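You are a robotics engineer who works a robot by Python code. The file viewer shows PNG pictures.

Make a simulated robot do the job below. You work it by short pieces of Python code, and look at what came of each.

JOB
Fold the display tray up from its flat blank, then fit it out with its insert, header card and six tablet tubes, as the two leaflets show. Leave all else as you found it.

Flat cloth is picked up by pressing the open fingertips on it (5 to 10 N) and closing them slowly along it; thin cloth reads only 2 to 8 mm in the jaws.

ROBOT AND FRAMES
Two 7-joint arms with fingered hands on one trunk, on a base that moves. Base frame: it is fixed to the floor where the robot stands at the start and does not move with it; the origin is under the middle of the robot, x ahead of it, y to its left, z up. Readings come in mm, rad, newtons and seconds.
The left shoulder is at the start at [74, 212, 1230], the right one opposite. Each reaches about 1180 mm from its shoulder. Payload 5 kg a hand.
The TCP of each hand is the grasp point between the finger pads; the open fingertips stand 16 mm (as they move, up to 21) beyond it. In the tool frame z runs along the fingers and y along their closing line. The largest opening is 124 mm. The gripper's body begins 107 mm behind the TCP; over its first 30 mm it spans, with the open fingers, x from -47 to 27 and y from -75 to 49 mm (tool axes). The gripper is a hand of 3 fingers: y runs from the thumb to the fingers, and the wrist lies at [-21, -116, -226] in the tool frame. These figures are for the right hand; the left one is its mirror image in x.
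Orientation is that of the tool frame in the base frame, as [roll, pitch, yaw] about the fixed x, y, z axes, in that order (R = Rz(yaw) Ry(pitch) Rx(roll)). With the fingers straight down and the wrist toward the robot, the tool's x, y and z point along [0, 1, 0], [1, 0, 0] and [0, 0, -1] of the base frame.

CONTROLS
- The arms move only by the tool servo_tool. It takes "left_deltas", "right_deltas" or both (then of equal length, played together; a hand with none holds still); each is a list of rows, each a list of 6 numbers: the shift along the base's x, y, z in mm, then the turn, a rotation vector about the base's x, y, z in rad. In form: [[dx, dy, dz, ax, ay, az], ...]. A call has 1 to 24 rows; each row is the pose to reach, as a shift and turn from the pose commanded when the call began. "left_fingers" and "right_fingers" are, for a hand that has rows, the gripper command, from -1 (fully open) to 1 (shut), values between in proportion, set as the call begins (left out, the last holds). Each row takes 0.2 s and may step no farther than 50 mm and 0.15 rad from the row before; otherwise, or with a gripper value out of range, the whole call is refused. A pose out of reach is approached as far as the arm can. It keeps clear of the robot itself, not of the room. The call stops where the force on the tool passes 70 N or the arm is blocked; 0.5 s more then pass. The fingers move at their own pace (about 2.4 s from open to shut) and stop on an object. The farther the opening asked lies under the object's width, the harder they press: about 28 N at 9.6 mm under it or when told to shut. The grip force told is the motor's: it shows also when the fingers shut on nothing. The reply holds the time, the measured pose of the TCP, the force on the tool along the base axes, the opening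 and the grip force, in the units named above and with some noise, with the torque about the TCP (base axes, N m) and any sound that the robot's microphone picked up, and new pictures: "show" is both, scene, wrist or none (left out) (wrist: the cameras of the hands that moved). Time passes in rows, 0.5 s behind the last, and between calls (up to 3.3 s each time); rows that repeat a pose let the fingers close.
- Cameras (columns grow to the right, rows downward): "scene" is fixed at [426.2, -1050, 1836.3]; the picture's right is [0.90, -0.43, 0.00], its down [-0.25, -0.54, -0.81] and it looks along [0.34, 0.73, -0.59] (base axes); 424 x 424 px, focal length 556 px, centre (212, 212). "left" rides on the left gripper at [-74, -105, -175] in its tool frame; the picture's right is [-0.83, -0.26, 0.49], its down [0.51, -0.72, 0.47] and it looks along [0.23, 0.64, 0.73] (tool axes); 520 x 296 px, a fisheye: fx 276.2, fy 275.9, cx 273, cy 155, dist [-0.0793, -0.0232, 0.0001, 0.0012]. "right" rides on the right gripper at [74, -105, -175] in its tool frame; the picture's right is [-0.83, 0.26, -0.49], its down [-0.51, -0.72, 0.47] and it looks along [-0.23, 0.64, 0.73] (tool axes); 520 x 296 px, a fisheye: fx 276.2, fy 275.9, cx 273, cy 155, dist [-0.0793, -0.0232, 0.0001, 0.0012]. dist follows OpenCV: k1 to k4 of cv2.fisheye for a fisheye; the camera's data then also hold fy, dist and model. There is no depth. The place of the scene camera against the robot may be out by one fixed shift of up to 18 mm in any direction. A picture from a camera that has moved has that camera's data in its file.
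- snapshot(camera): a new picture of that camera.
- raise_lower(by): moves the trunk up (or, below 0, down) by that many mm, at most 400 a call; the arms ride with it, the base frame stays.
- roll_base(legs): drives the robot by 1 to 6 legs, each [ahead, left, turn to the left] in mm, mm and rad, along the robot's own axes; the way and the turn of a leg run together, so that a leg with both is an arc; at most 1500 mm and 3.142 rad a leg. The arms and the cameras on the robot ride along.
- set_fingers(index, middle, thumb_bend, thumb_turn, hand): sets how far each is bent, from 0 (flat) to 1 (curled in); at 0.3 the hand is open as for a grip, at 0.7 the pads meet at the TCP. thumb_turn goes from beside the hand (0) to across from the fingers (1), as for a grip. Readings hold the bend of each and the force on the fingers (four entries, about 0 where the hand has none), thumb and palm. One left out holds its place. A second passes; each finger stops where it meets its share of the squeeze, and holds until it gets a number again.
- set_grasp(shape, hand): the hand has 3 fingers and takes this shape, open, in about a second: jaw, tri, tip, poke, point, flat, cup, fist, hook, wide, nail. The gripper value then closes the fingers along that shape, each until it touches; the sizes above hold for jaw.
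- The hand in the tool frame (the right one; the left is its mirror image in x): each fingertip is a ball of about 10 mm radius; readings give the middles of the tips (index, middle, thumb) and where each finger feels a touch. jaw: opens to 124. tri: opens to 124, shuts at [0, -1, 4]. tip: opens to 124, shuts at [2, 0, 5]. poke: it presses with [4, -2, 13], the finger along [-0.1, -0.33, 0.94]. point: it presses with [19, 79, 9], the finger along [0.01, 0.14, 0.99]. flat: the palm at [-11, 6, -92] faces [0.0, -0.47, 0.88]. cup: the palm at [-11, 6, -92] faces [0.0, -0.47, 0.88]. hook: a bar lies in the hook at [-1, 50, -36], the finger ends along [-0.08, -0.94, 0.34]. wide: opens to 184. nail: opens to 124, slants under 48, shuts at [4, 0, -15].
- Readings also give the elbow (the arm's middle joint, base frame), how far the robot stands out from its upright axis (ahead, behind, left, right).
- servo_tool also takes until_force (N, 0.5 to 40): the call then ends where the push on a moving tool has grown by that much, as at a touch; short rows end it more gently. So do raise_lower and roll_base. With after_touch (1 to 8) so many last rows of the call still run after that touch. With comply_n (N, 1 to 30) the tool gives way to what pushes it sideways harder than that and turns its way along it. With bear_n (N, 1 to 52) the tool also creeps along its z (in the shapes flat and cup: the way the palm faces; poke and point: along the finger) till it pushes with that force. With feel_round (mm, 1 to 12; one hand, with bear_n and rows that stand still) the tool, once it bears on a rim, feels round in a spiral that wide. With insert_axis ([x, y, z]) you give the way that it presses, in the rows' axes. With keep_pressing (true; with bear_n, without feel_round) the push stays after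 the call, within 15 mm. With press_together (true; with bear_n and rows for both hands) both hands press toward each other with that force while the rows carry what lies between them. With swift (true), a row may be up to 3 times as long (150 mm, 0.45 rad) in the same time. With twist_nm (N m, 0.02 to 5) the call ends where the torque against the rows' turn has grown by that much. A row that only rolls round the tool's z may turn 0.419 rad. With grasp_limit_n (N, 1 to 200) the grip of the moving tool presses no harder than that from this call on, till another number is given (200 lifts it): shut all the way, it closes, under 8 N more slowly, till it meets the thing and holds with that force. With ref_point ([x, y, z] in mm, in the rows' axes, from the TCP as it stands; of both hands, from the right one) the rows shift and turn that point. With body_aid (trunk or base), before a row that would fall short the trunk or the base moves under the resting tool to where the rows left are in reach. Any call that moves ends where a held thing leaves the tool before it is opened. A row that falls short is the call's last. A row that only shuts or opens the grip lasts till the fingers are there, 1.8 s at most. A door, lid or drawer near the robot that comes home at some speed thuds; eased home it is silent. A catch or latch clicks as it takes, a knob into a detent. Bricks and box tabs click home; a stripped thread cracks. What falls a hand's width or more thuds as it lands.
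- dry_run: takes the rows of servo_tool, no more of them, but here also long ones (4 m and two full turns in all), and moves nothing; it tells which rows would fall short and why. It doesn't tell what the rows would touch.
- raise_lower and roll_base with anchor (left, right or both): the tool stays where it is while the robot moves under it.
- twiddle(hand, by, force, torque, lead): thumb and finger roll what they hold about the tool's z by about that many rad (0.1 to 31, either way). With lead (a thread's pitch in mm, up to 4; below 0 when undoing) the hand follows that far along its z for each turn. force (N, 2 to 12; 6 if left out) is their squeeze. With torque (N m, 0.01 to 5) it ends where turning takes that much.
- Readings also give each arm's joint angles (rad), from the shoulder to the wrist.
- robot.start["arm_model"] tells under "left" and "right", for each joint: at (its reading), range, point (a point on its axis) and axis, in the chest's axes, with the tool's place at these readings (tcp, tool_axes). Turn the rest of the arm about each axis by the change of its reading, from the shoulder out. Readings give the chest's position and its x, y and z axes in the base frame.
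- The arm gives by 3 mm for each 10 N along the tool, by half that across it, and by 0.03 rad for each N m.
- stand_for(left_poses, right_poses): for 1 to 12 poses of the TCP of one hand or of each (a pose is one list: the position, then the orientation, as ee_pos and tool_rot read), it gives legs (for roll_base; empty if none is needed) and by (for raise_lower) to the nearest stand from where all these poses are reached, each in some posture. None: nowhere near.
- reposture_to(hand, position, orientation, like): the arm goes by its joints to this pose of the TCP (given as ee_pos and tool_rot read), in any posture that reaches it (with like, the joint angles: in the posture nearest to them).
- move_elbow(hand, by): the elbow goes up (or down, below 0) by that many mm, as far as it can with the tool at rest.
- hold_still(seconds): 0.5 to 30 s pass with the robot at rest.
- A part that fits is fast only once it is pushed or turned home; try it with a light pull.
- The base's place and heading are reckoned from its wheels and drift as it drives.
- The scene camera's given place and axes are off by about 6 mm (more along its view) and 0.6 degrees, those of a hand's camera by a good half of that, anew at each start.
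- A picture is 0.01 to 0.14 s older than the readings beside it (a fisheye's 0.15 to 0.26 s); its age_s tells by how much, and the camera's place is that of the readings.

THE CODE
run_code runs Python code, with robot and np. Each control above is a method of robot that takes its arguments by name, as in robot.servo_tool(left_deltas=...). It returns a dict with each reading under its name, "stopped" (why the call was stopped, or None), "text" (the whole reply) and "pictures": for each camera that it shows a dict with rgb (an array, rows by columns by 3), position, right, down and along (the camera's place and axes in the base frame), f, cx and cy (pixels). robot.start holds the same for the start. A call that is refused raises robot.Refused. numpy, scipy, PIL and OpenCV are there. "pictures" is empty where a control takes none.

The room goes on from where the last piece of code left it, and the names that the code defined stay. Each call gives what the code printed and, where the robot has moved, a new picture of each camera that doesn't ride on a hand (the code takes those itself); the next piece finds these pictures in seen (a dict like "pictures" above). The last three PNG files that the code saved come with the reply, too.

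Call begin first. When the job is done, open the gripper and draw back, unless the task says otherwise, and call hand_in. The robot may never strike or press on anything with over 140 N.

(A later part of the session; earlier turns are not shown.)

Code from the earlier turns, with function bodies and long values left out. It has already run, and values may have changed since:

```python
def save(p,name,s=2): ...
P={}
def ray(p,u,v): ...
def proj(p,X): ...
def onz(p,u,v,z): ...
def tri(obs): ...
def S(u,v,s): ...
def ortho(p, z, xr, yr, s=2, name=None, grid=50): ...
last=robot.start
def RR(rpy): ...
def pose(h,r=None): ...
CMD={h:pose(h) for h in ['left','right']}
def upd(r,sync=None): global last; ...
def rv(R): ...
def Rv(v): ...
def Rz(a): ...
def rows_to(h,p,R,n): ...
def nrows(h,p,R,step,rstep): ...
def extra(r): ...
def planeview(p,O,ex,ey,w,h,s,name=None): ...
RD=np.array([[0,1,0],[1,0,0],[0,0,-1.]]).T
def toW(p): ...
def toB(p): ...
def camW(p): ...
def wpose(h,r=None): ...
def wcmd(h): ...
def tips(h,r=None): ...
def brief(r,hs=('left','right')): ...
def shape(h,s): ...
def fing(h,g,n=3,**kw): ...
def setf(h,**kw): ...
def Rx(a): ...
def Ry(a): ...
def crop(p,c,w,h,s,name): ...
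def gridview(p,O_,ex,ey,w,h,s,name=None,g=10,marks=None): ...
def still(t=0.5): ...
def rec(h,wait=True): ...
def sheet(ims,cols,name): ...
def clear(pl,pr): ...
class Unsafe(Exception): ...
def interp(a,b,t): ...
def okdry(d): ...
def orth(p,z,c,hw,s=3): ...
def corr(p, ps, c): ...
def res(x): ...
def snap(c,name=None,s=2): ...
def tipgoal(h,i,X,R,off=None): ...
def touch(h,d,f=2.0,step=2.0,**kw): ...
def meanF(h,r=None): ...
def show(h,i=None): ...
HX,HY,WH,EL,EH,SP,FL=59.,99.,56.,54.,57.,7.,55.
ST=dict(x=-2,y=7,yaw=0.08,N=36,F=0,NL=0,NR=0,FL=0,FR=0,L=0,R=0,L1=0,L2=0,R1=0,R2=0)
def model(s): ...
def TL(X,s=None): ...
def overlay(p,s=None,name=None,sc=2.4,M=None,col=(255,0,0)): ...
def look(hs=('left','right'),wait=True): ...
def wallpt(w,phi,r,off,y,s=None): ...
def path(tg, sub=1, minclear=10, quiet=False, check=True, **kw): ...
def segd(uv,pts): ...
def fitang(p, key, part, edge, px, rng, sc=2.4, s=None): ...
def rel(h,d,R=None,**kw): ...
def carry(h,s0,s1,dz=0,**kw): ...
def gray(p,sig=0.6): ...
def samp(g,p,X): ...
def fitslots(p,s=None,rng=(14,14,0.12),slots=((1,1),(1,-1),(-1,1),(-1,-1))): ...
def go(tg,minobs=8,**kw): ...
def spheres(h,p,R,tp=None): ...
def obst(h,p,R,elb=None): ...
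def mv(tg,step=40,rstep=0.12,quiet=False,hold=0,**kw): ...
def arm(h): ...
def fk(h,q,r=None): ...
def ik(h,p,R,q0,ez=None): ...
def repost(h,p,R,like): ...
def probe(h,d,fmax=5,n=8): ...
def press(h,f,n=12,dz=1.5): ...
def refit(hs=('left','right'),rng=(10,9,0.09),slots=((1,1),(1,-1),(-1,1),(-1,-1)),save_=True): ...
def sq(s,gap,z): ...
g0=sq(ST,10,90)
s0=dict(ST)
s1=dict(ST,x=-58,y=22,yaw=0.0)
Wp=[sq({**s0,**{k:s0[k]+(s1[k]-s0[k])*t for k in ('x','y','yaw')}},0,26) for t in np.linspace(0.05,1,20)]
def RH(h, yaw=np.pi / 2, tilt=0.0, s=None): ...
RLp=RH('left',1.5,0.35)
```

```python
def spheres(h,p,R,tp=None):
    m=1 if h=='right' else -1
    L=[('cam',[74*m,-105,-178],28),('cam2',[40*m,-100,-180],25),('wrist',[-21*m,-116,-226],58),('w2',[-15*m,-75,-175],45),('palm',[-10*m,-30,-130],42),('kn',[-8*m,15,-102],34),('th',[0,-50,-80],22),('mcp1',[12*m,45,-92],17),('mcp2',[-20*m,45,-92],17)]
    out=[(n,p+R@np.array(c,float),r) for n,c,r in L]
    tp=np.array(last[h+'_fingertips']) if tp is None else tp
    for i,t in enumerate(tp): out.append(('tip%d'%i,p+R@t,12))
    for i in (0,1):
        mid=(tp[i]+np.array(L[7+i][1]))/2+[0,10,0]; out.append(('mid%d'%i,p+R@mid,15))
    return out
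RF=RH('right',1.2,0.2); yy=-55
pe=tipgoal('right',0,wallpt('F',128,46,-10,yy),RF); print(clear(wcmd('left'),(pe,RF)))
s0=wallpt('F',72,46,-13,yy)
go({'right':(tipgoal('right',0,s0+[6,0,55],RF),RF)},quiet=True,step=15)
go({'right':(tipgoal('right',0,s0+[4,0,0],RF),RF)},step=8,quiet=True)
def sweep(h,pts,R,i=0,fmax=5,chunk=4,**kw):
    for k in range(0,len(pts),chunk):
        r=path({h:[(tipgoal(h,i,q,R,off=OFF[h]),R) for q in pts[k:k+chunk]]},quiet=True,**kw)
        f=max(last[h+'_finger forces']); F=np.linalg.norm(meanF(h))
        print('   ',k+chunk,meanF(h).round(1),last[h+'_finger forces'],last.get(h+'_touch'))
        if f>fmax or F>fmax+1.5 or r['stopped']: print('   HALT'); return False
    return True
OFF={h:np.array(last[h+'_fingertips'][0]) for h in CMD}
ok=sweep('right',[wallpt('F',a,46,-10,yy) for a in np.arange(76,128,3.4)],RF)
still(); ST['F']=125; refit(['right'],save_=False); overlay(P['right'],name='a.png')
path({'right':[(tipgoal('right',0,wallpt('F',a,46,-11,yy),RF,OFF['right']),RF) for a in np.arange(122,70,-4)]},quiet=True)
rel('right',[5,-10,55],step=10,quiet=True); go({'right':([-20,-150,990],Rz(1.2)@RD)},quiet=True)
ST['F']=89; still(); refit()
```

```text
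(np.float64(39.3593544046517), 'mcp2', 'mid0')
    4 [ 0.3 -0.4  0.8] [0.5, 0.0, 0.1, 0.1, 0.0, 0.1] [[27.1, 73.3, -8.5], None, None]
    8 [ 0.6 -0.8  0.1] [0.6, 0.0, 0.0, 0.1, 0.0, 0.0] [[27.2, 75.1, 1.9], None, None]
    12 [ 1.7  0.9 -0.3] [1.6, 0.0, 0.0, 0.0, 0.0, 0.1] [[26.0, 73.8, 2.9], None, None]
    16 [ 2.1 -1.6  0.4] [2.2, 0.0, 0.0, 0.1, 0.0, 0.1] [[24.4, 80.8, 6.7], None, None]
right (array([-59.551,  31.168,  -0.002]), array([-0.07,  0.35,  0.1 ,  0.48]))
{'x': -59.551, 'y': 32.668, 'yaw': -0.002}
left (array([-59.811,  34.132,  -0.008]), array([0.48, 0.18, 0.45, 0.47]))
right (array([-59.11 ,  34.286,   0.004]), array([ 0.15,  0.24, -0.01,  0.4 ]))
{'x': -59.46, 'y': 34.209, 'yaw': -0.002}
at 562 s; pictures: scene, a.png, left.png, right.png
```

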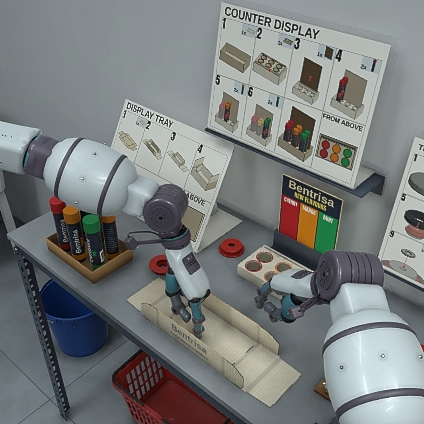

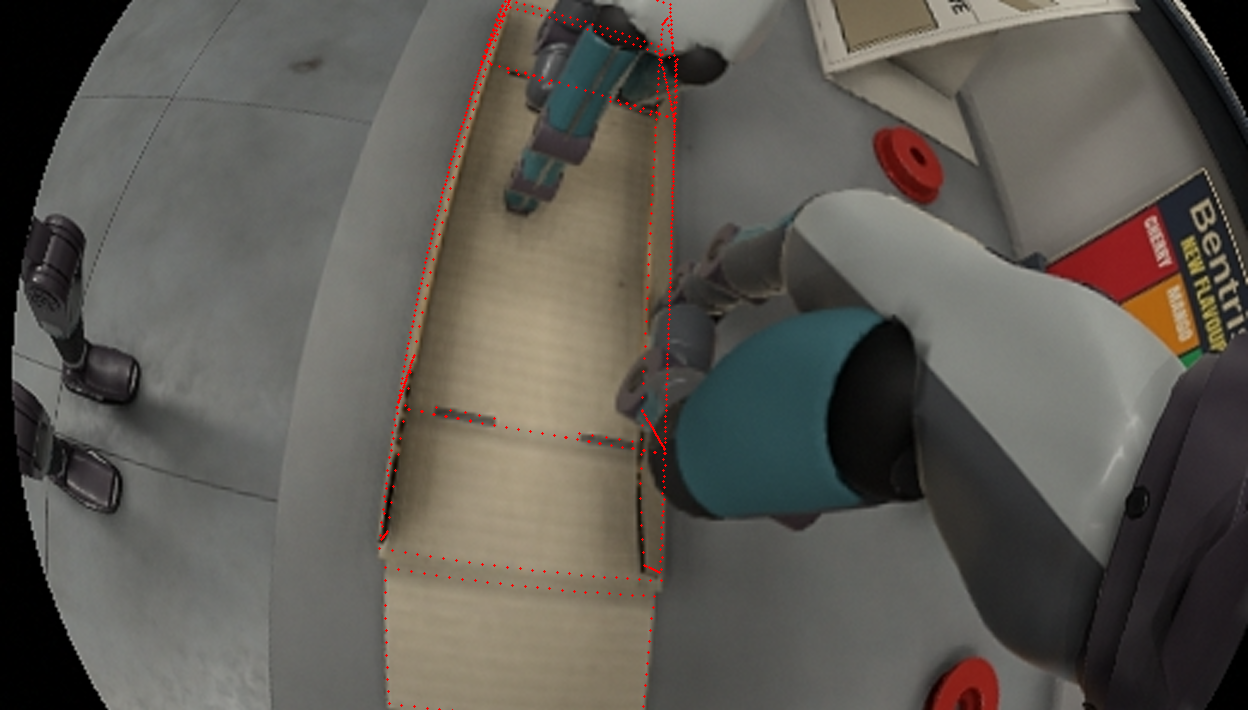

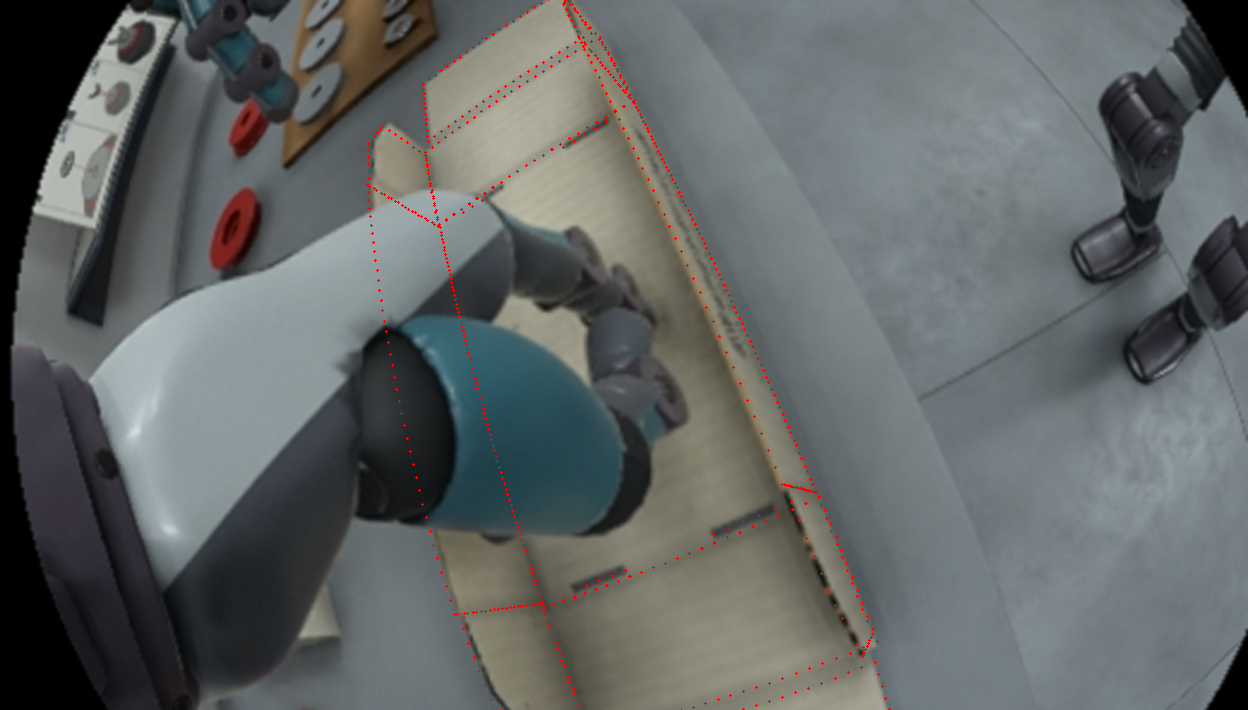

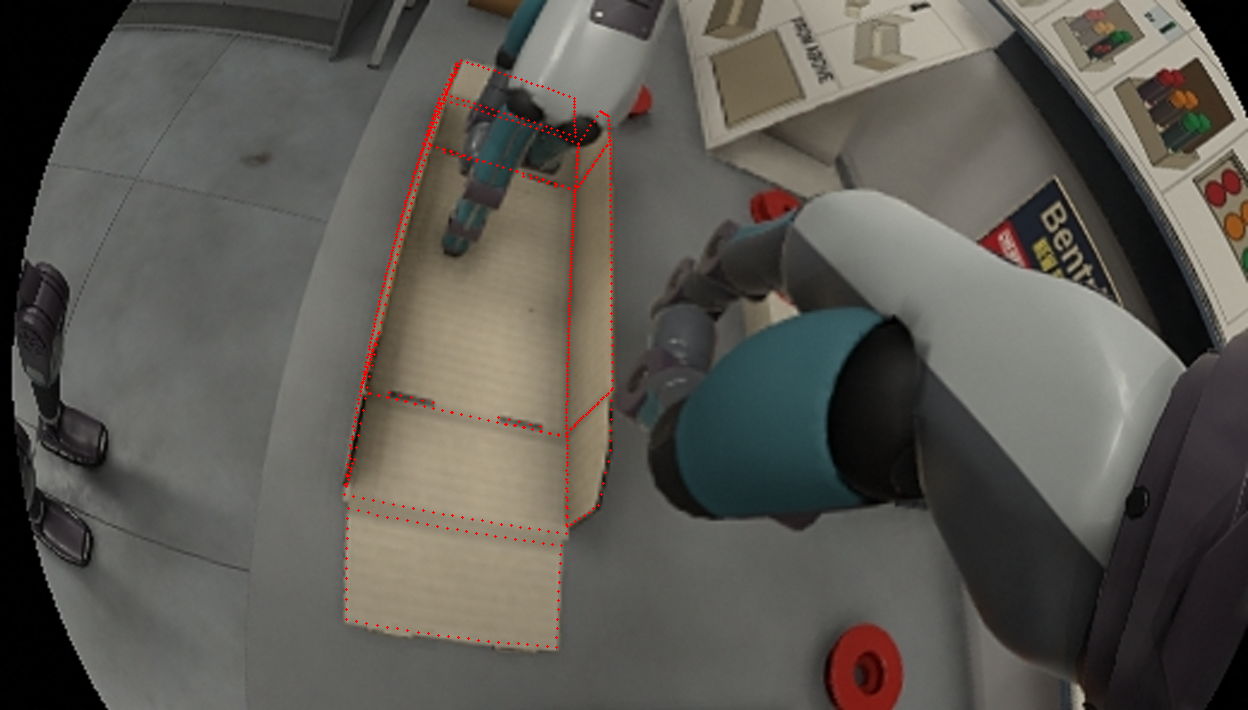

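```python
ST.update(F=88,N=92)
def earpt(w,e,b,r,off,z,s=None):
    sx=-1 if w=='N' else 1; sy=1 if e=='L' else -1; a=np.radians(b)
    t=np.array([-sx*np.sin(a),sy*np.cos(a),0]); n=np.array([-sx*np.cos(a),-sy*np.sin(a),0])
    return TL(np.array([sx*HX,sy*97,z])+r*t+off*n,s)
def foldear(h,w,e,b0=0,b1=128,R=None):
    R=RH(h,1.4,0.3) if R is None else R
    s0=earpt(w,e,b0-8,40,-14,36)
    go({h:(tipgoal(h,0,s0+[0,0,50],R,OFF[h]),R)},quiet=True,step=18)
    go({h:(tipgoal(h,0,s0,R,OFF[h]),R)},step=9,quiet=True,until_force=3)
    ok=sweep(h,[earpt(w,e,b,40,-10,36) for b in np.linspace(b0,b1,max(4,int((b1-b0)/6.4/4+0.5)*4))],R,fmax=3)
    still(); ST[w+e]=b1; overlay(snap(h),name='a_%s.png'%(w+e))
    path({h:[(tipgoal(h,0,earpt(w,e,b,40,-11,36),R,OFF[h]),R) for b in np.arange(b1-6,66,-7)]},quiet=True)
    rel(h,[0,0,50],step=12,quiet=True); ST[w+e]=90
    return ok
foldear('right','N','R')
go({'right':([-10,-170,990],Rz(1.3)@RD)},quiet=True); still(); refit()
```

```text
4 [-0.8 -0.2 -0.4] [0.5, 0.2, 0.0, 0.0, 0.0, 0.0] [[11.0, 80.5, -1.0], None, None]
    8 [-4.6 -4.   1.4] [6.2, 0.0, 0.0, 0.0, 0.0, 0.1] [[14.7, 82.1, 8.6], None, None]
   HALT
left (array([-62.209,  39.148,   0.108]), array([-0.01, -0.  ,  0.47, -0.01]))
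right (array([-61.329,  43.54 ,  -0.101]), array([-0.07,  0.24, -0.04, -0.01]))
{'x': -59.46, 'y': 34.209, 'yaw': -0.002}
at 575 s; pictures: scene, a_NR.png, left.png, right.png
```

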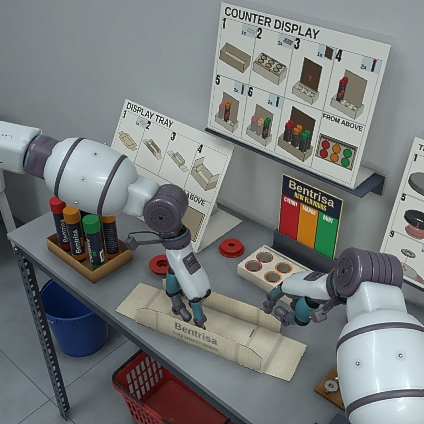

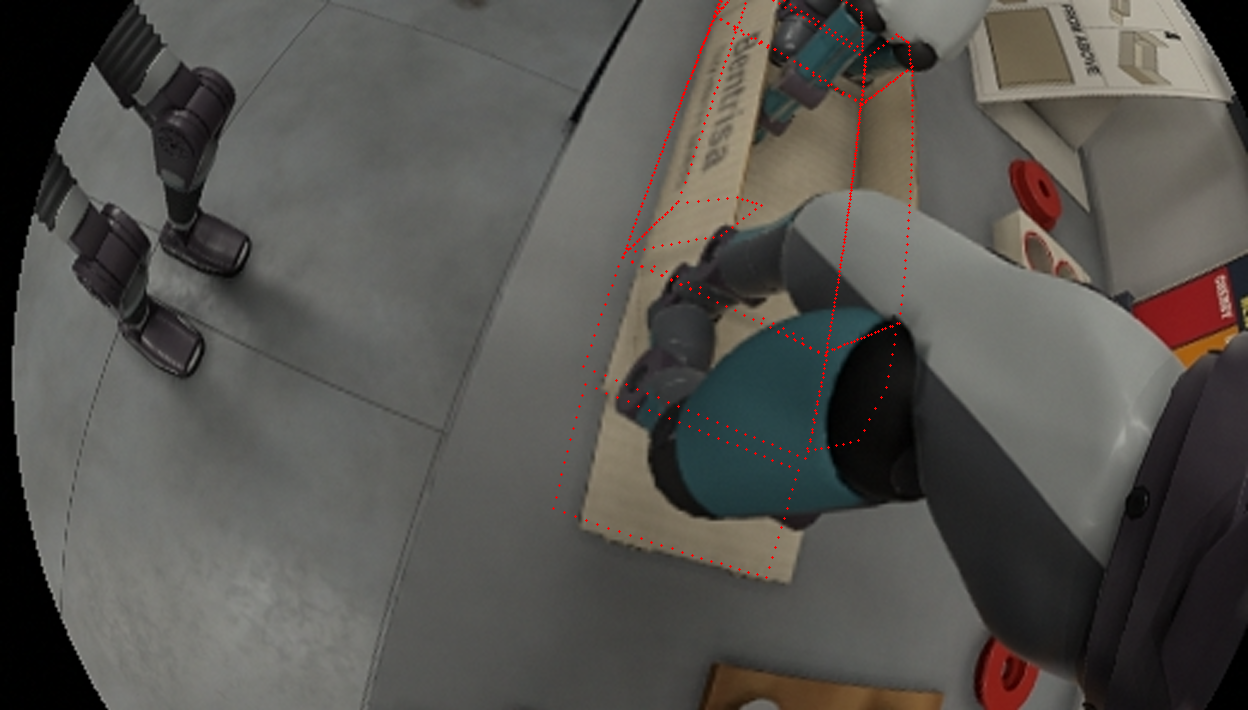

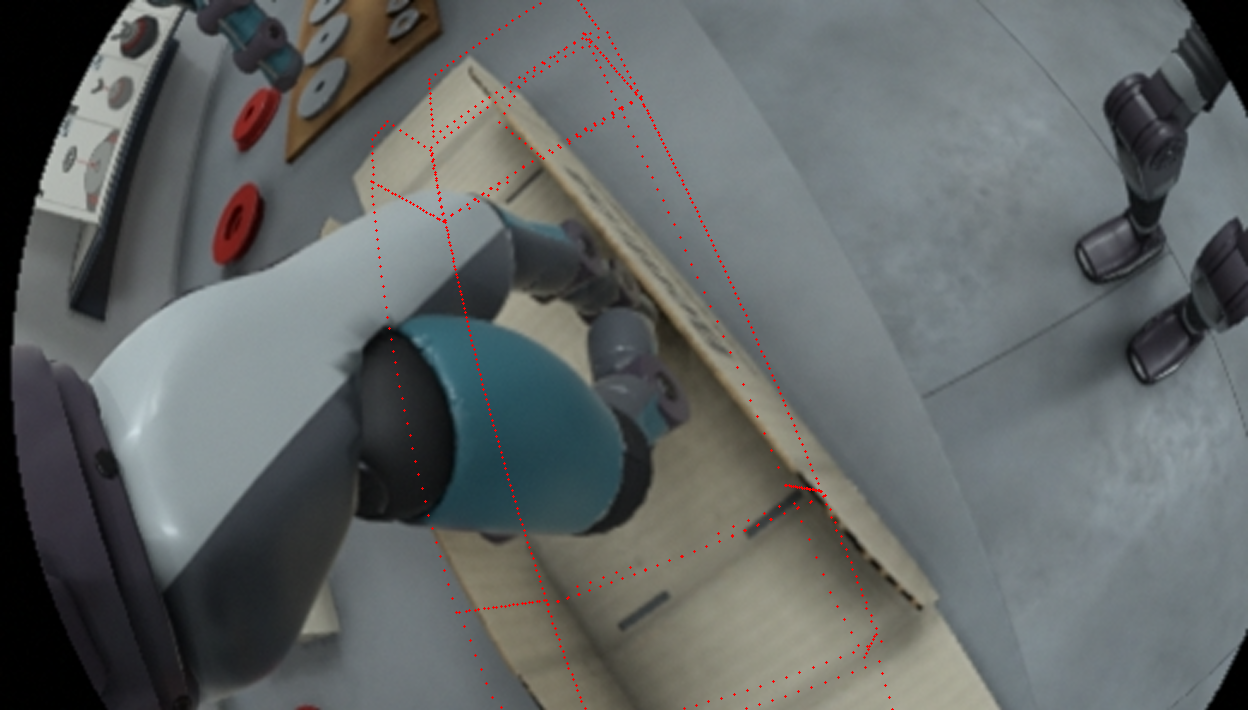

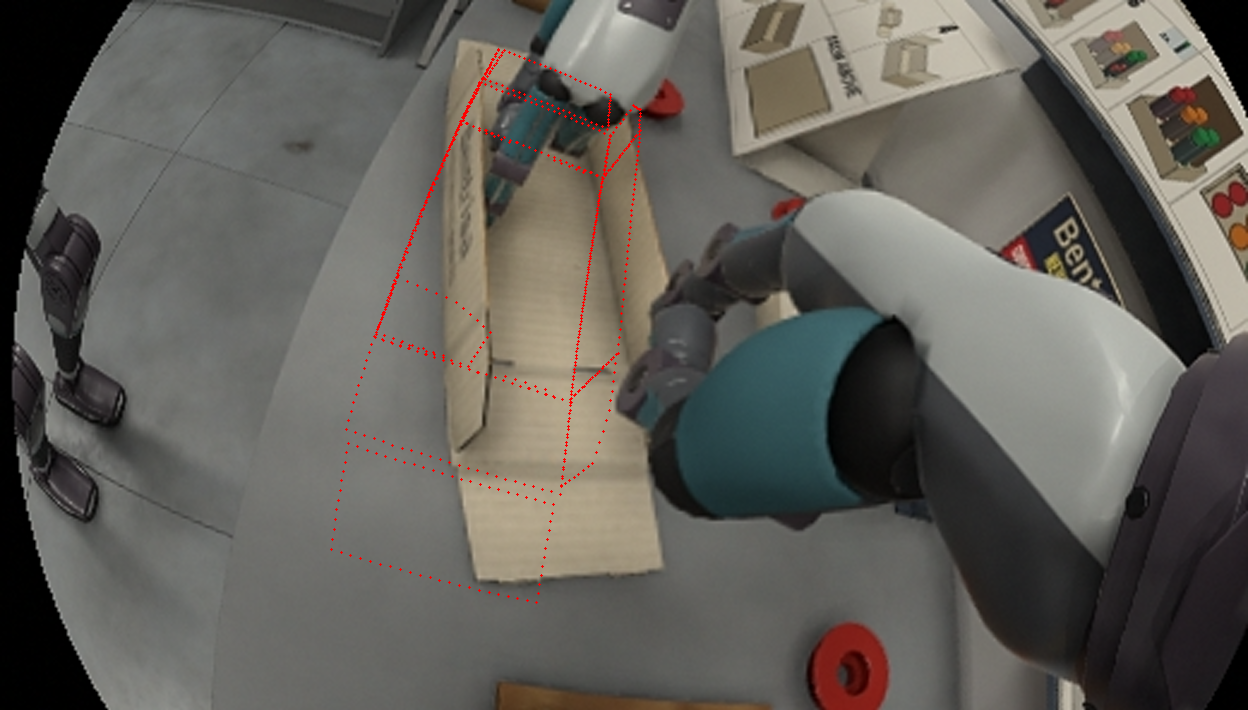

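```python
brief(last)
ST.update(x=-45,y=42,yaw=0.29,N=103,NR=3)
a=fitslots(P['left'],rng=(17,15,0.09)); b=fitslots(P['right'],rng=(17,15,0.09)); print(a,b)
ST.update(x=a[0][0],y=a[0][1]-1,yaw=a[0][2])
print(fitang(P['right'],'N','N',1,[(487,290),(486,220)],(70,130)),fitang(P['left'],'N','N',1,[(797,473),(700,355)],(70,130)))
overlay(P['left'],name='left.png'); overlay(P['right'],name='right.png');
```

```text
t=574.5 stop=None
 l p=[-65.9, 115.8, 895.4] F=[2.9, -0.1, 11.2] T=[-0.87, -0.05, 0.24] w=118.8 g=0.1 ff=[10.8, 0.0, 0.0, 0.0, 0.0, 0.0] tips=[[-79.4, 40.7, 871.6], [-50.3, 102.3, 963.1], [-84.9, 68.1, 914.8]]
 r p=[-9.5, -171.0, 988.7] F=[-0.1, 0.2, 0.3] T=[0.02, -0.02, 0.03] w=0.0 g=0.0 ff=[0.1, 0.1, 0.0, 0.0, 0.0, 0.0] tips=[[-7.2, -91.9, 988.2], [1.3, -182.1, 1059.1], [-22.8, -128.9, 1021.6]]
(array([-44.678,  47.271,   0.263]), array([ 0.51, -0.05,  0.51,  0.48])) (array([-41.555,  45.648,   0.244]), array([ 0.25,  0.32, -0.02,  0.21]))
(98.0, 0.55) (98.5, 2.67)
at 575 s; pictures: left.png, right.png
```

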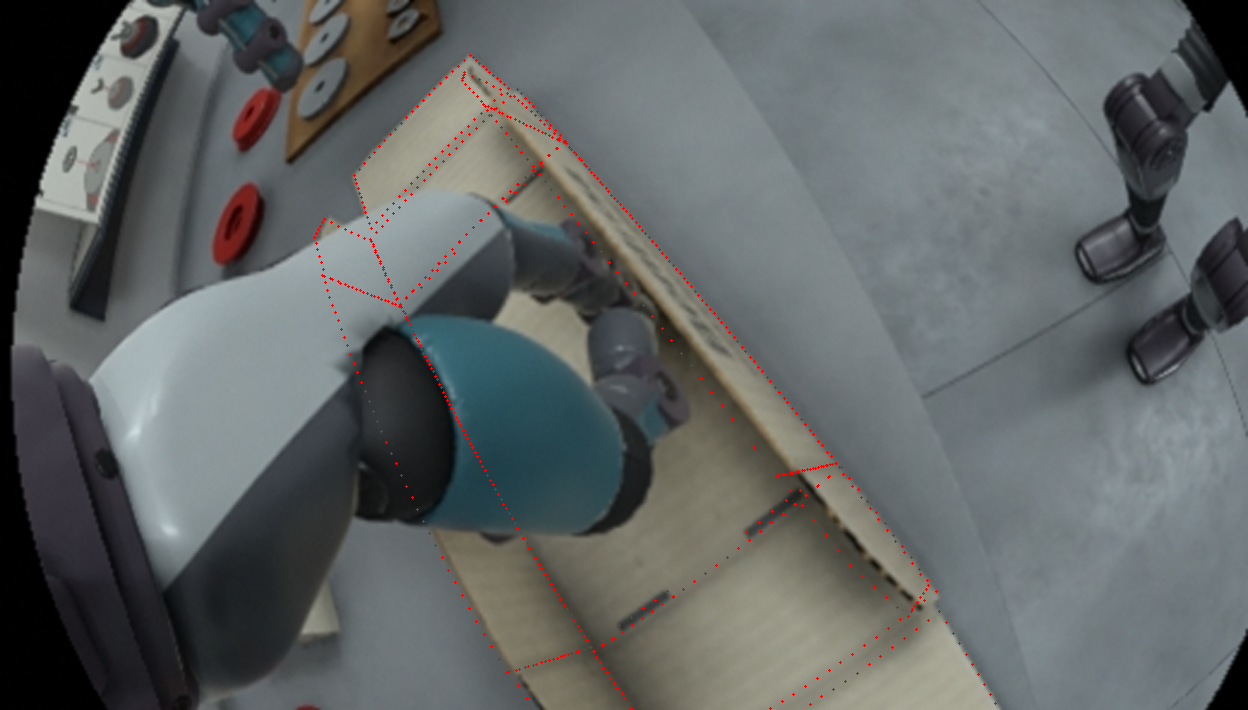

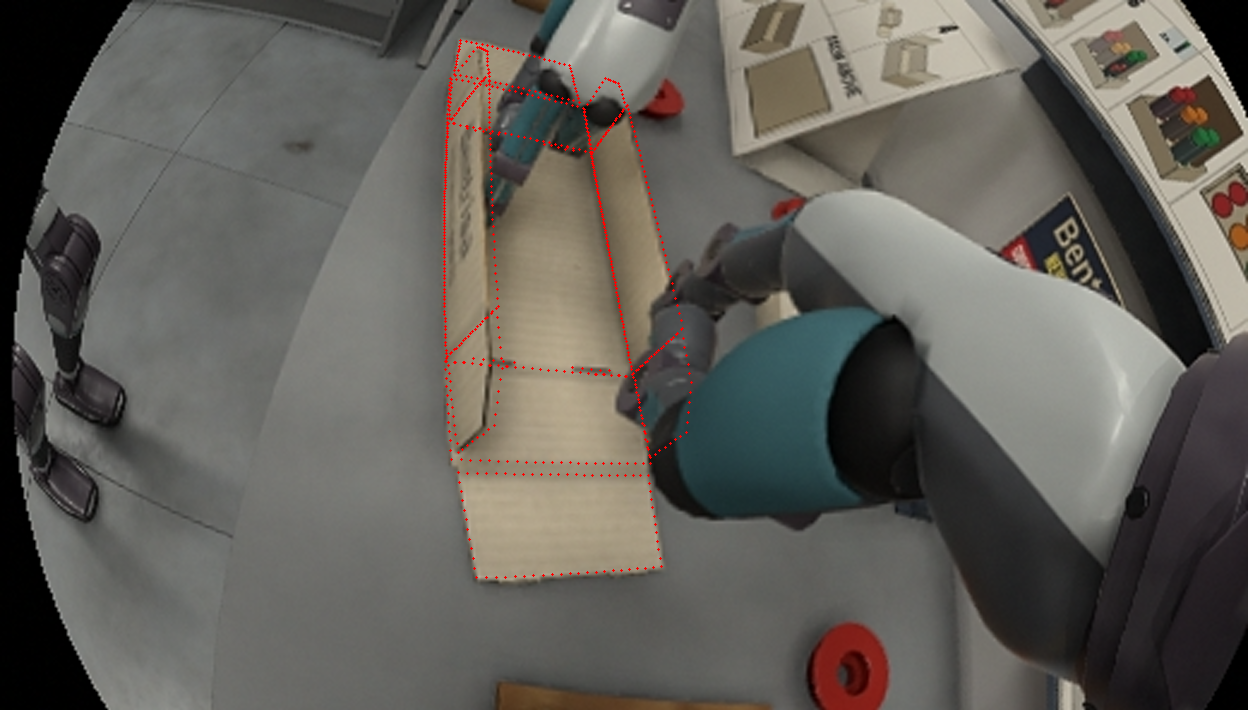

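```python
ST.update(x=-44,y=46.3,yaw=0.26,N=98,NR=2)
def bendwall(h,w,a0,a1,yy,R,gap=10.5):
    sg=1 if a1>a0 else -1; off=-sg*gap
    s0=wallpt(w,a0-sg*6,44,off-sg*3,yy)
    go({h:(tipgoal(h,0,s0+[0,0,45],R,OFF[h]),R)},quiet=True,step=15)
    r=go({h:(tipgoal(h,0,s0,R,OFF[h]),R)},step=8,quiet=True,until_force=3)
    if r['stopped']: return False
    A=np.linspace(a0,a1,4*max(1,int(abs(a1-a0)/16+0.5)))
    if not sweep(h,[wallpt(w,a,44,off,yy) for a in A],R,fmax=4): return False
    path({h:[(tipgoal(h,0,wallpt(w,a,44,off,yy),R,OFF[h]),R) for a in np.linspace(a1,a0-sg*6,8)]},quiet=True)
    rel(h,[0,0,50],step=12,quiet=True); return True
RF=RH('right',1.3,0.35)
print(clear(wcmd('left'),(tipgoal('right',0,wallpt('N',98,44,12,-70),RF,OFF['right']),RF)))
if bendwall('right','N',98,66,-70,RF):
    go({'right':([10,-140,990],Rz(1.45)@RD)},quiet=True); still(); ST['N']=88; refit()
```

```text
(np.float64(36.609674834893596), 'mcp1', 'mid0')
    4 [-0.4 -0.8  0.7] [0.4, 0.0, 0.0, 0.0, 0.0, 0.1] [[27.2, 75.5, 1.2], None, None]
    8 [ 1.3 -0.4  0. ] [0.7, 0.0, 0.0, 0.0, 0.0, 0.0] [[25.4, 75.7, 4.8], None, None]
left (array([-44.857,  47.019,   0.261]), array([ 0.5 , -0.05,  0.45,  0.41]))
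right (array([-44.755,  43.861,   0.269]), array([0.05, 0.39, 0.09, 0.47]))
{'x': -44.806, 'y': 45.44, 'yaw': 0.265}
at 587 s; pictures: scene, left.png, right.png
```

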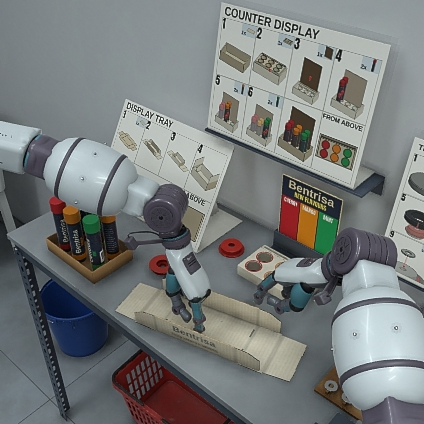

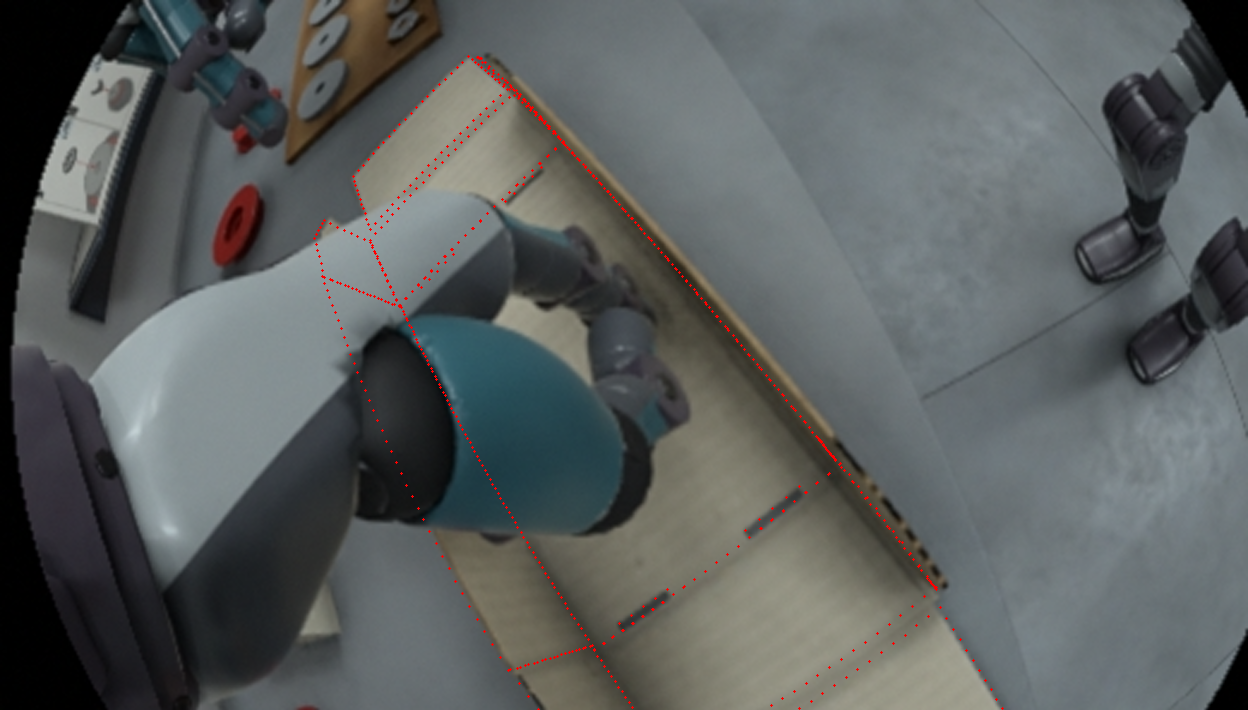

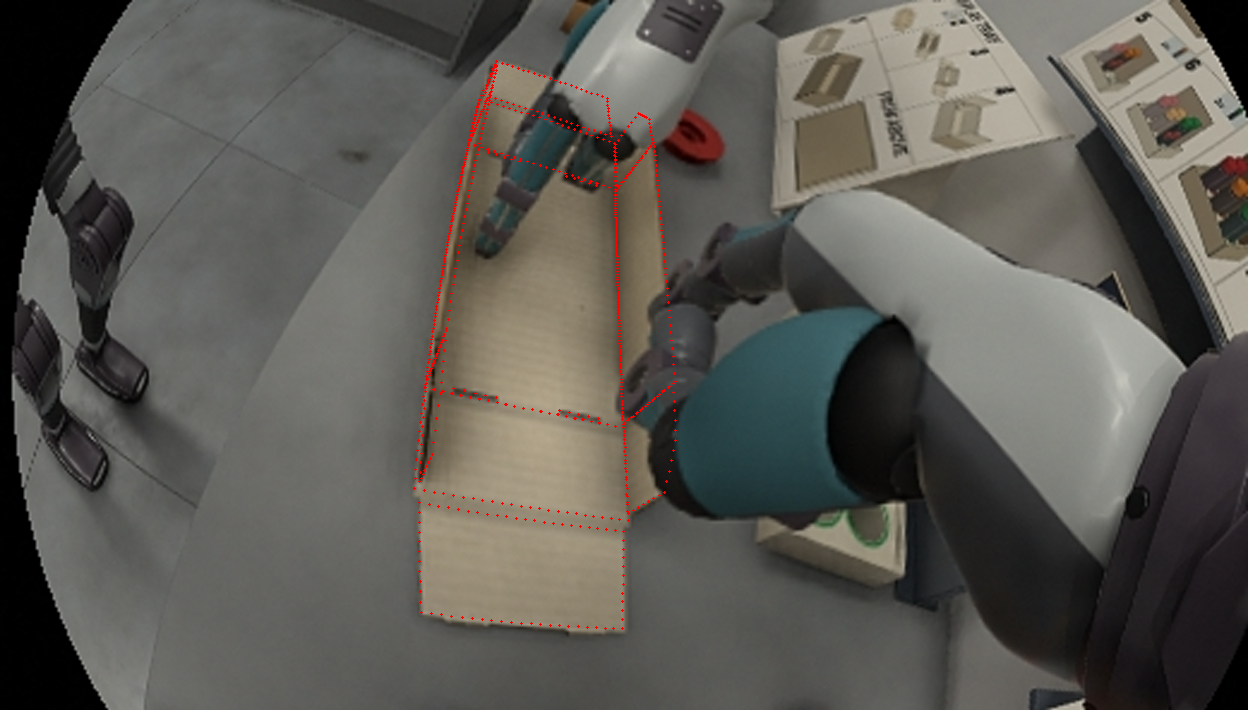

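```python
print(fitang(P['right'],'N','N',1,[(438,320),(460,215)],(70,130)),fitang(P['left'],'N','N',1,[(833,440),(700,288)],(70,130)))
ST.update(N=85,NR=0)
def earR(h,w,b):
    sx=-1 if w=='N' else 1
    lean=0.22*max(0,np.cos(np.radians(min(b,90))))
    return Rz(ST['yaw'])@Ry(sx*lean)@Rz(-ST['yaw'])@RH(h,1.45,0.0+0.15*min(b,128)/128)
def sweepP(h,W_,fmax=3,chunk=3,**kw):
    for k in range(0,len(W_),chunk):
        r=path({h:W_[k:k+chunk]},quiet=True,**kw)
        f=max(last[h+'_finger forces']); F=np.linalg.norm(meanF(h))
        print('   ',k+chunk,meanF(h).round(1),last[h+'_finger forces'],last.get(h+'_touch'))
        if f>fmax or F>fmax+1.5 or r['stopped']: print('   HALT'); return False
    return True
def earpose(h,w,e,b,off=-9.7,r=45,z=15):
    R=earR(h,w,b); return (tipgoal(h,0,earpt(w,e,b,r,off,z),R,OFF[h]),R)
def foldear(h,w,e,b0=0,b1=132,z=15):
    p,R=earpose(h,w,e,b0-6,-14,z=z)
    go({h:(p+[0,0,75],R)},quiet=True,step=18)
    r=go({h:(p,R)},step=9,quiet=True,until_force=3)
    if r['stopped']: return False
    B=np.linspace(b0,b1,3*max(1,int((b1-b0)/16+0.5)))
    ok=sweepP(h,[earpose(h,w,e,b,z=z) for b in B],fmax=2.5)
    if not ok: still(); look(); return False
    still(); ST[w+e]=b1; overlay(snap(h),name='a_%s.png'%(w+e))
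    path({h:[earpose(h,w,e,b,-11,z=z) for b in np.arange(b1-6,60,-7)]},quiet=True)
    rel(h,[0,0,70],step=12,quiet=True); ST[w+e]=90
    return True
if foldear('right','N','R'):
    go({'right':([10,-160,1000],Rz(1.45)@RD)},quiet=True); still(); refit()
```

```text
(84.0, 0.87) (86.0, 3.19)
    3 [ 0.5 -0.1  0.4] [0.3, 0.0, 0.0, 0.0, 0.0, 0.0] [[10.6, 80.0, 1.7], None, None]
    6 [0.  0.5 0.7] [0.5, 0.1, 0.1, 0.1, 0.0, 0.0] [[14.3, 84.8, 8.1], None, None]
    9 [-0.6 -0.9 -0.2] [0.6, 0.0, 0.0, 0.1, 0.0, 0.0] [[13.8, 87.0, 0.5], None, None]
    12 [-0.  -0.6  0. ] [0.4, 0.0, 0.0, 0.0, 0.0, 0.1] [[14.8, 87.0, -3.2], None, None]
    15 [0.1 0.2 0.8] [0.3, 0.0, 0.1, 0.1, 0.1, 0.0] [[13.1, 89.3, -2.9], None, None]
    18 [-0.1 -0.5 -0.8] [0.4, 0.0, 0.0, 0.1, 0.0, 0.1] [[23.2, 84.7, -21.0], None, None]
    21 [ 0.5 -1.4 -0.4] [0.4, 0.1, 0.0, 0.0, 0.1, 0.0] [[25.3, 85.4, -1.0], None, None]
    24 [ 0.6  0.4 -1. ] [0.6, 0.0, 0.0, 0.1, 0.1, 0.1] [[27.3, 81.4, -21.2], None, None]
left (array([-45.006,  47.337,   0.259]), array([ 0.5 , -0.05,  0.48,  0.45]))
right (array([-42.75 ,  46.789,   0.257]), array([0.24, 0.35, 0.03, 0.22]))
{'x': -43.878, 'y': 47.063, 'yaw': 0.258}
at 607 s; pictures: scene, a_NR.png, left.png, right.png
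```

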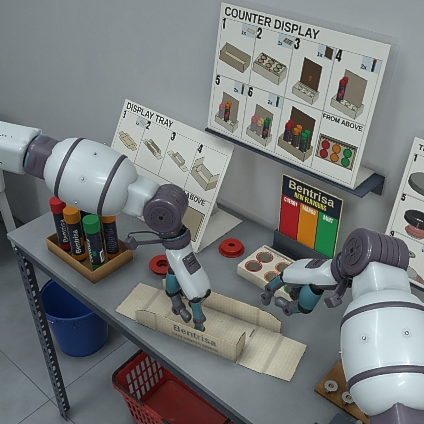

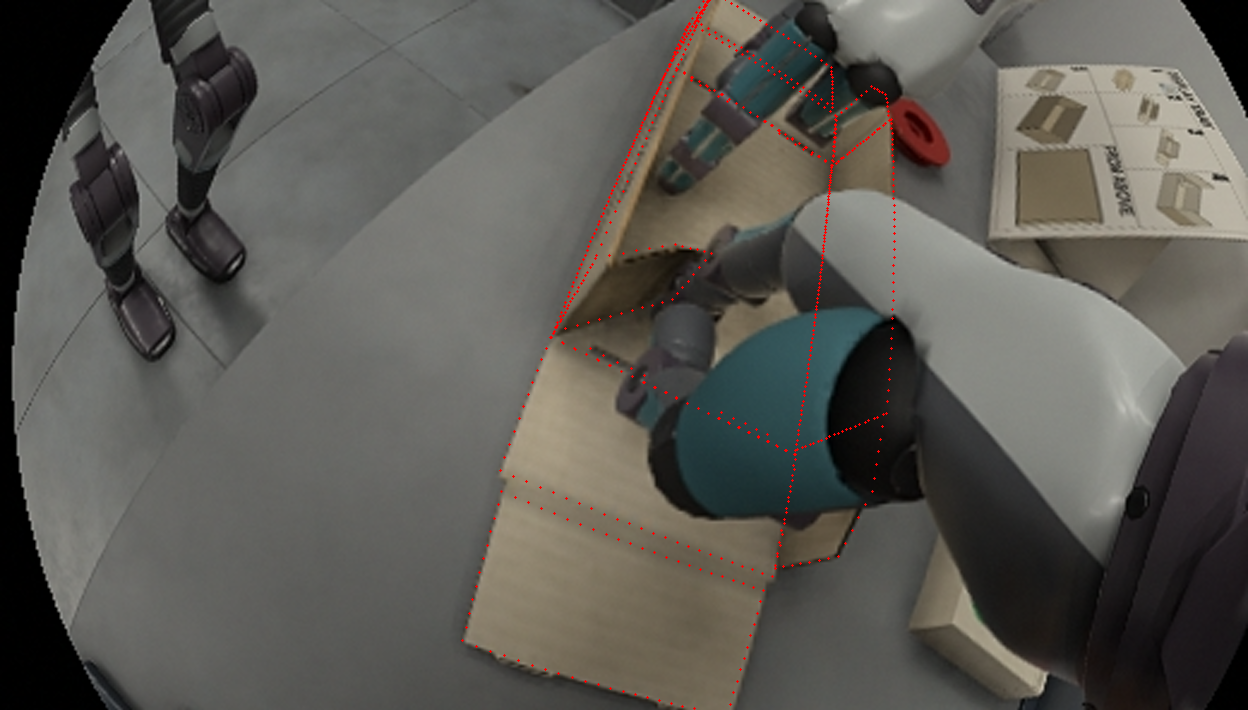

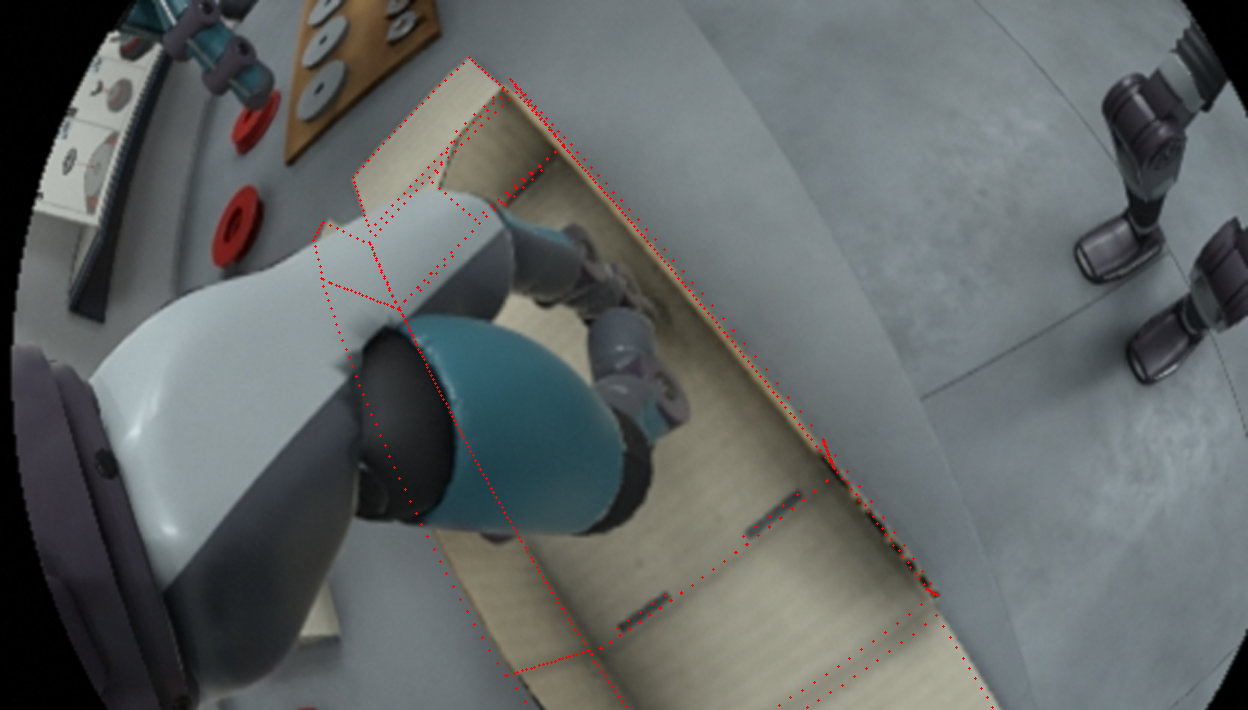

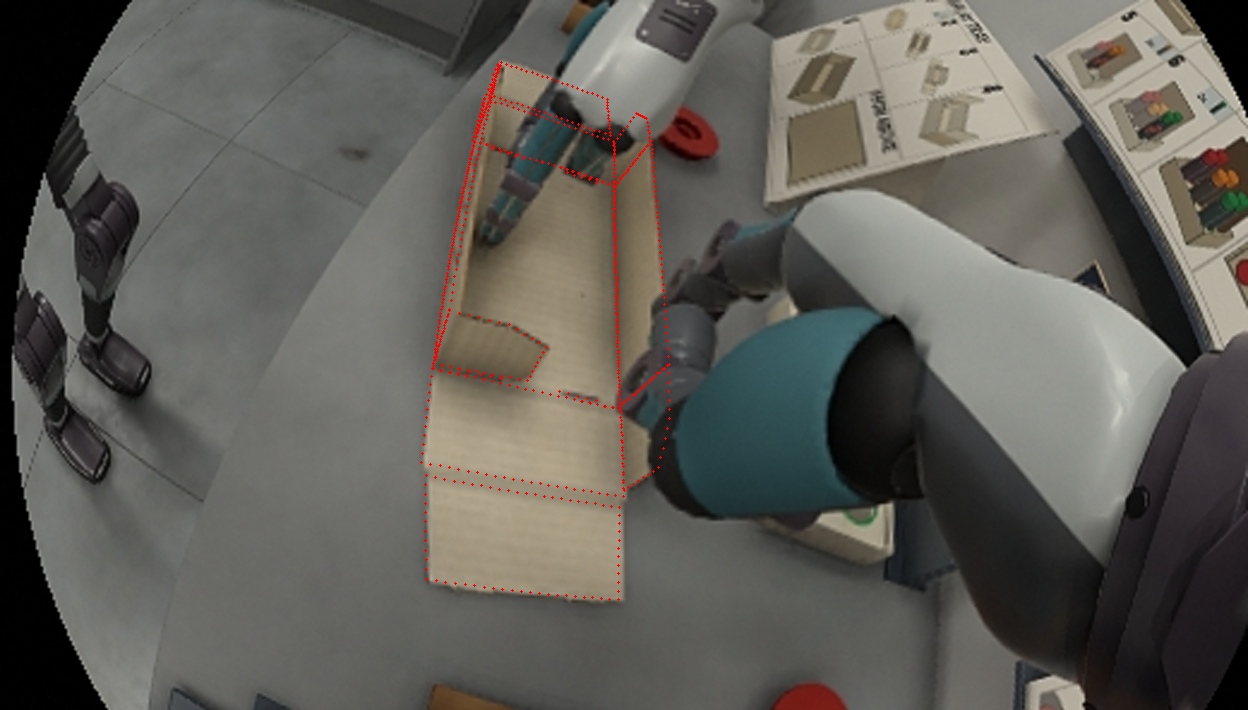

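```python
ST.update(N=88,x=-44.5,y=46.3,yaw=0.26)
RF=RH('right',1.2,0.3)
ok=bendwall('right','F',86,132,-55,RF,gap=10)
if ok:
    go({'right':([10,-160,1000],Rz(1.3)@RD)},quiet=True); still(); ST['F']=94; refit()
```

```text
4 [-0.1  1.1 -0.1] [0.6, 0.0, 0.0, 0.0, 0.0, 0.1] [[27.1, 74.6, 1.3], None, None]
    8 [ 0.9 -0.2  0.5] [1.3, 0.0, 0.0, 0.0, 0.1, 0.0] [[25.3, 76.0, 4.3], None, None]
    12 [1.5 0.9 1.6] [2.7, 0.0, 0.0, 0.1, 0.0, 0.0] [[24.6, 84.6, 7.2], None, None]
left (array([-44.396,  47.561,   0.265]), array([ 0.51, -0.06,  0.48,  0.44]))
right (array([-53.034,  41.106,   0.189]), array([ 0.27, -0.03,  0.21,  0.16]))
{'x': -48.715, 'y': 44.334, 'yaw': 0.227}
at 621 s; pictures: scene, left.png, right.png
```

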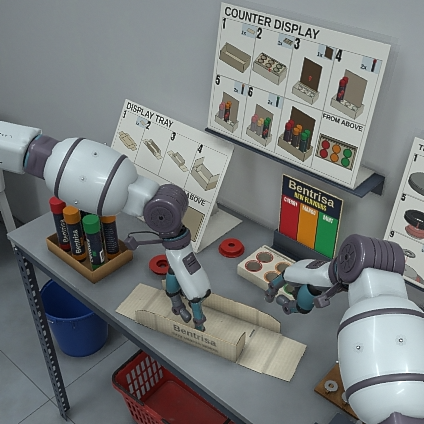

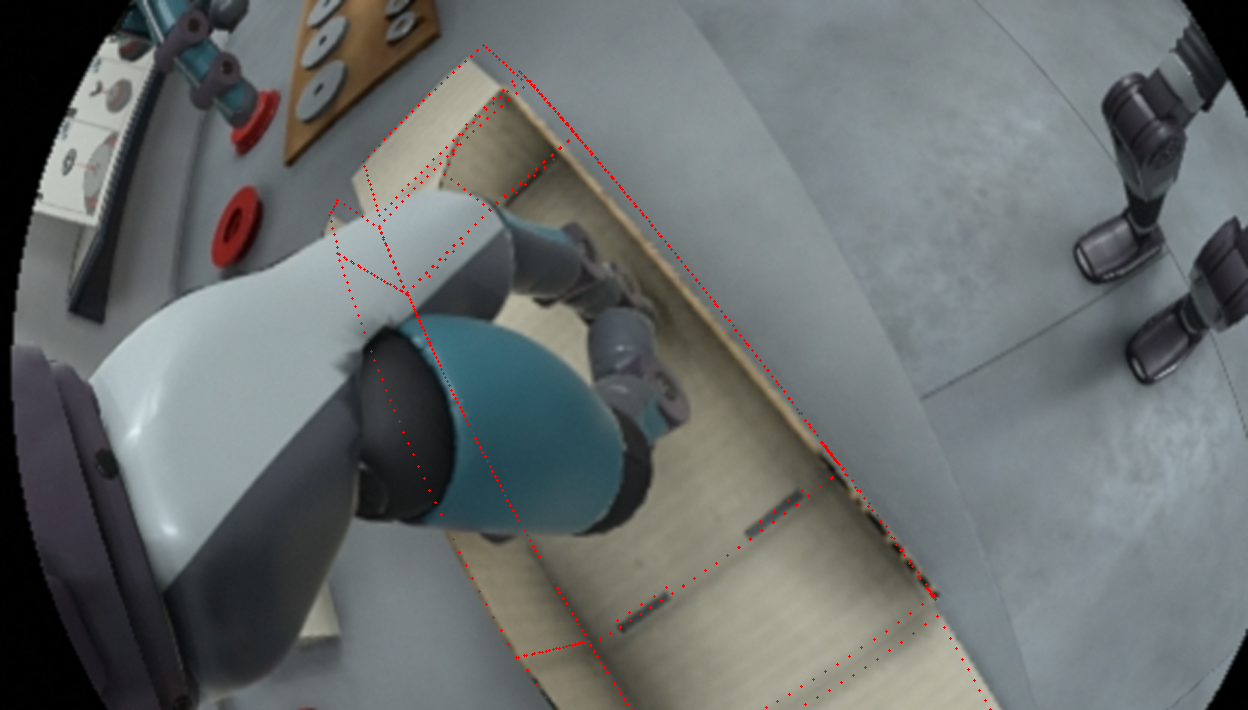

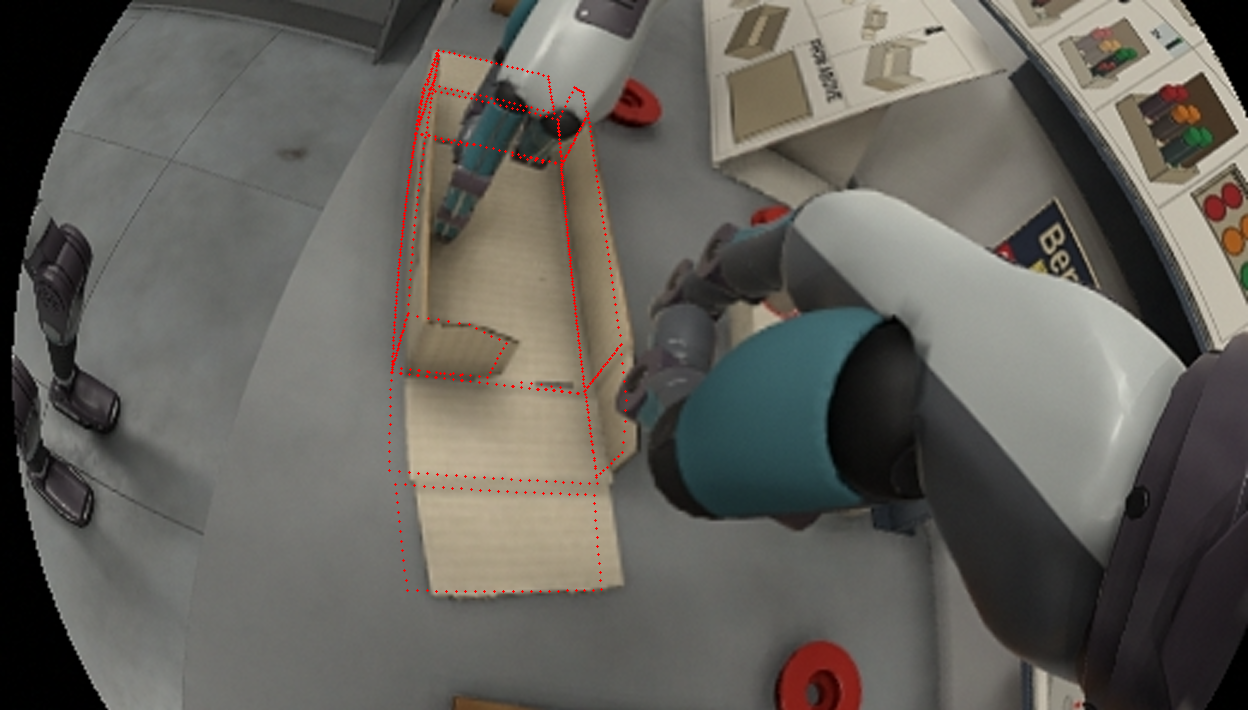

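```python
def refit(hs=('left','right'),rng=(7,7.5,0.06),slots=((1,1),(1,-1),(-1,1),(-1,-1)),save_=True):
    Q=[]
    for h in hs:
        a=fitslots(snap(h),rng=rng,slots=slots); print(h,a)
        if (a[1]>0.3).sum()>=2: Q.append(a[0]+([0,-1.0,0] if h=='left' else [0,1.0,0]))
    if Q: q=np.mean(Q,0); ST.update(x=float(q[0]),y=float(q[1]),yaw=float(q[2]))
    print({k:round(ST[k],3) for k in ('x','y','yaw')})
    if save_:
        for h in hs: overlay(P[h],name=h+'.png')
ST.update(x=-44.4,y=46.3,yaw=0.263)
print(fitang(P['right'],'F','F',1,[(622,280),(633,335)],(70,130)))
ok=bendwall('right','F',94,70,-55,RH('right',1.3,0.35))
if ok:
    go({'right':([0,-160,1000],Rz(1.3)@RD)},quiet=True); still(); ST['F']=85; refit()
```

```text
(93.5, 0.11)
    4 [-0.1  0.2  0.1] [0.3, 0.0, 0.1, 0.1, 0.0, 0.1] None
    8 [-1.   1.5  0.8] [0.9, 0.0, 0.0, 0.0, 0.1, 0.0] [[12.3, 81.8, 2.8], None, None]
left (array([-45.336,  47.154,   0.265]), array([ 0.5 , -0.06,  0.48,  0.44]))
right (array([-44.849,  46.42 ,   0.259]), array([-0.06,  0.33,  0.19,  0.22]))
{'x': -45.336, 'y': 46.154, 'yaw': 0.265}
at 633 s; pictures: scene, left.png, right.png
```

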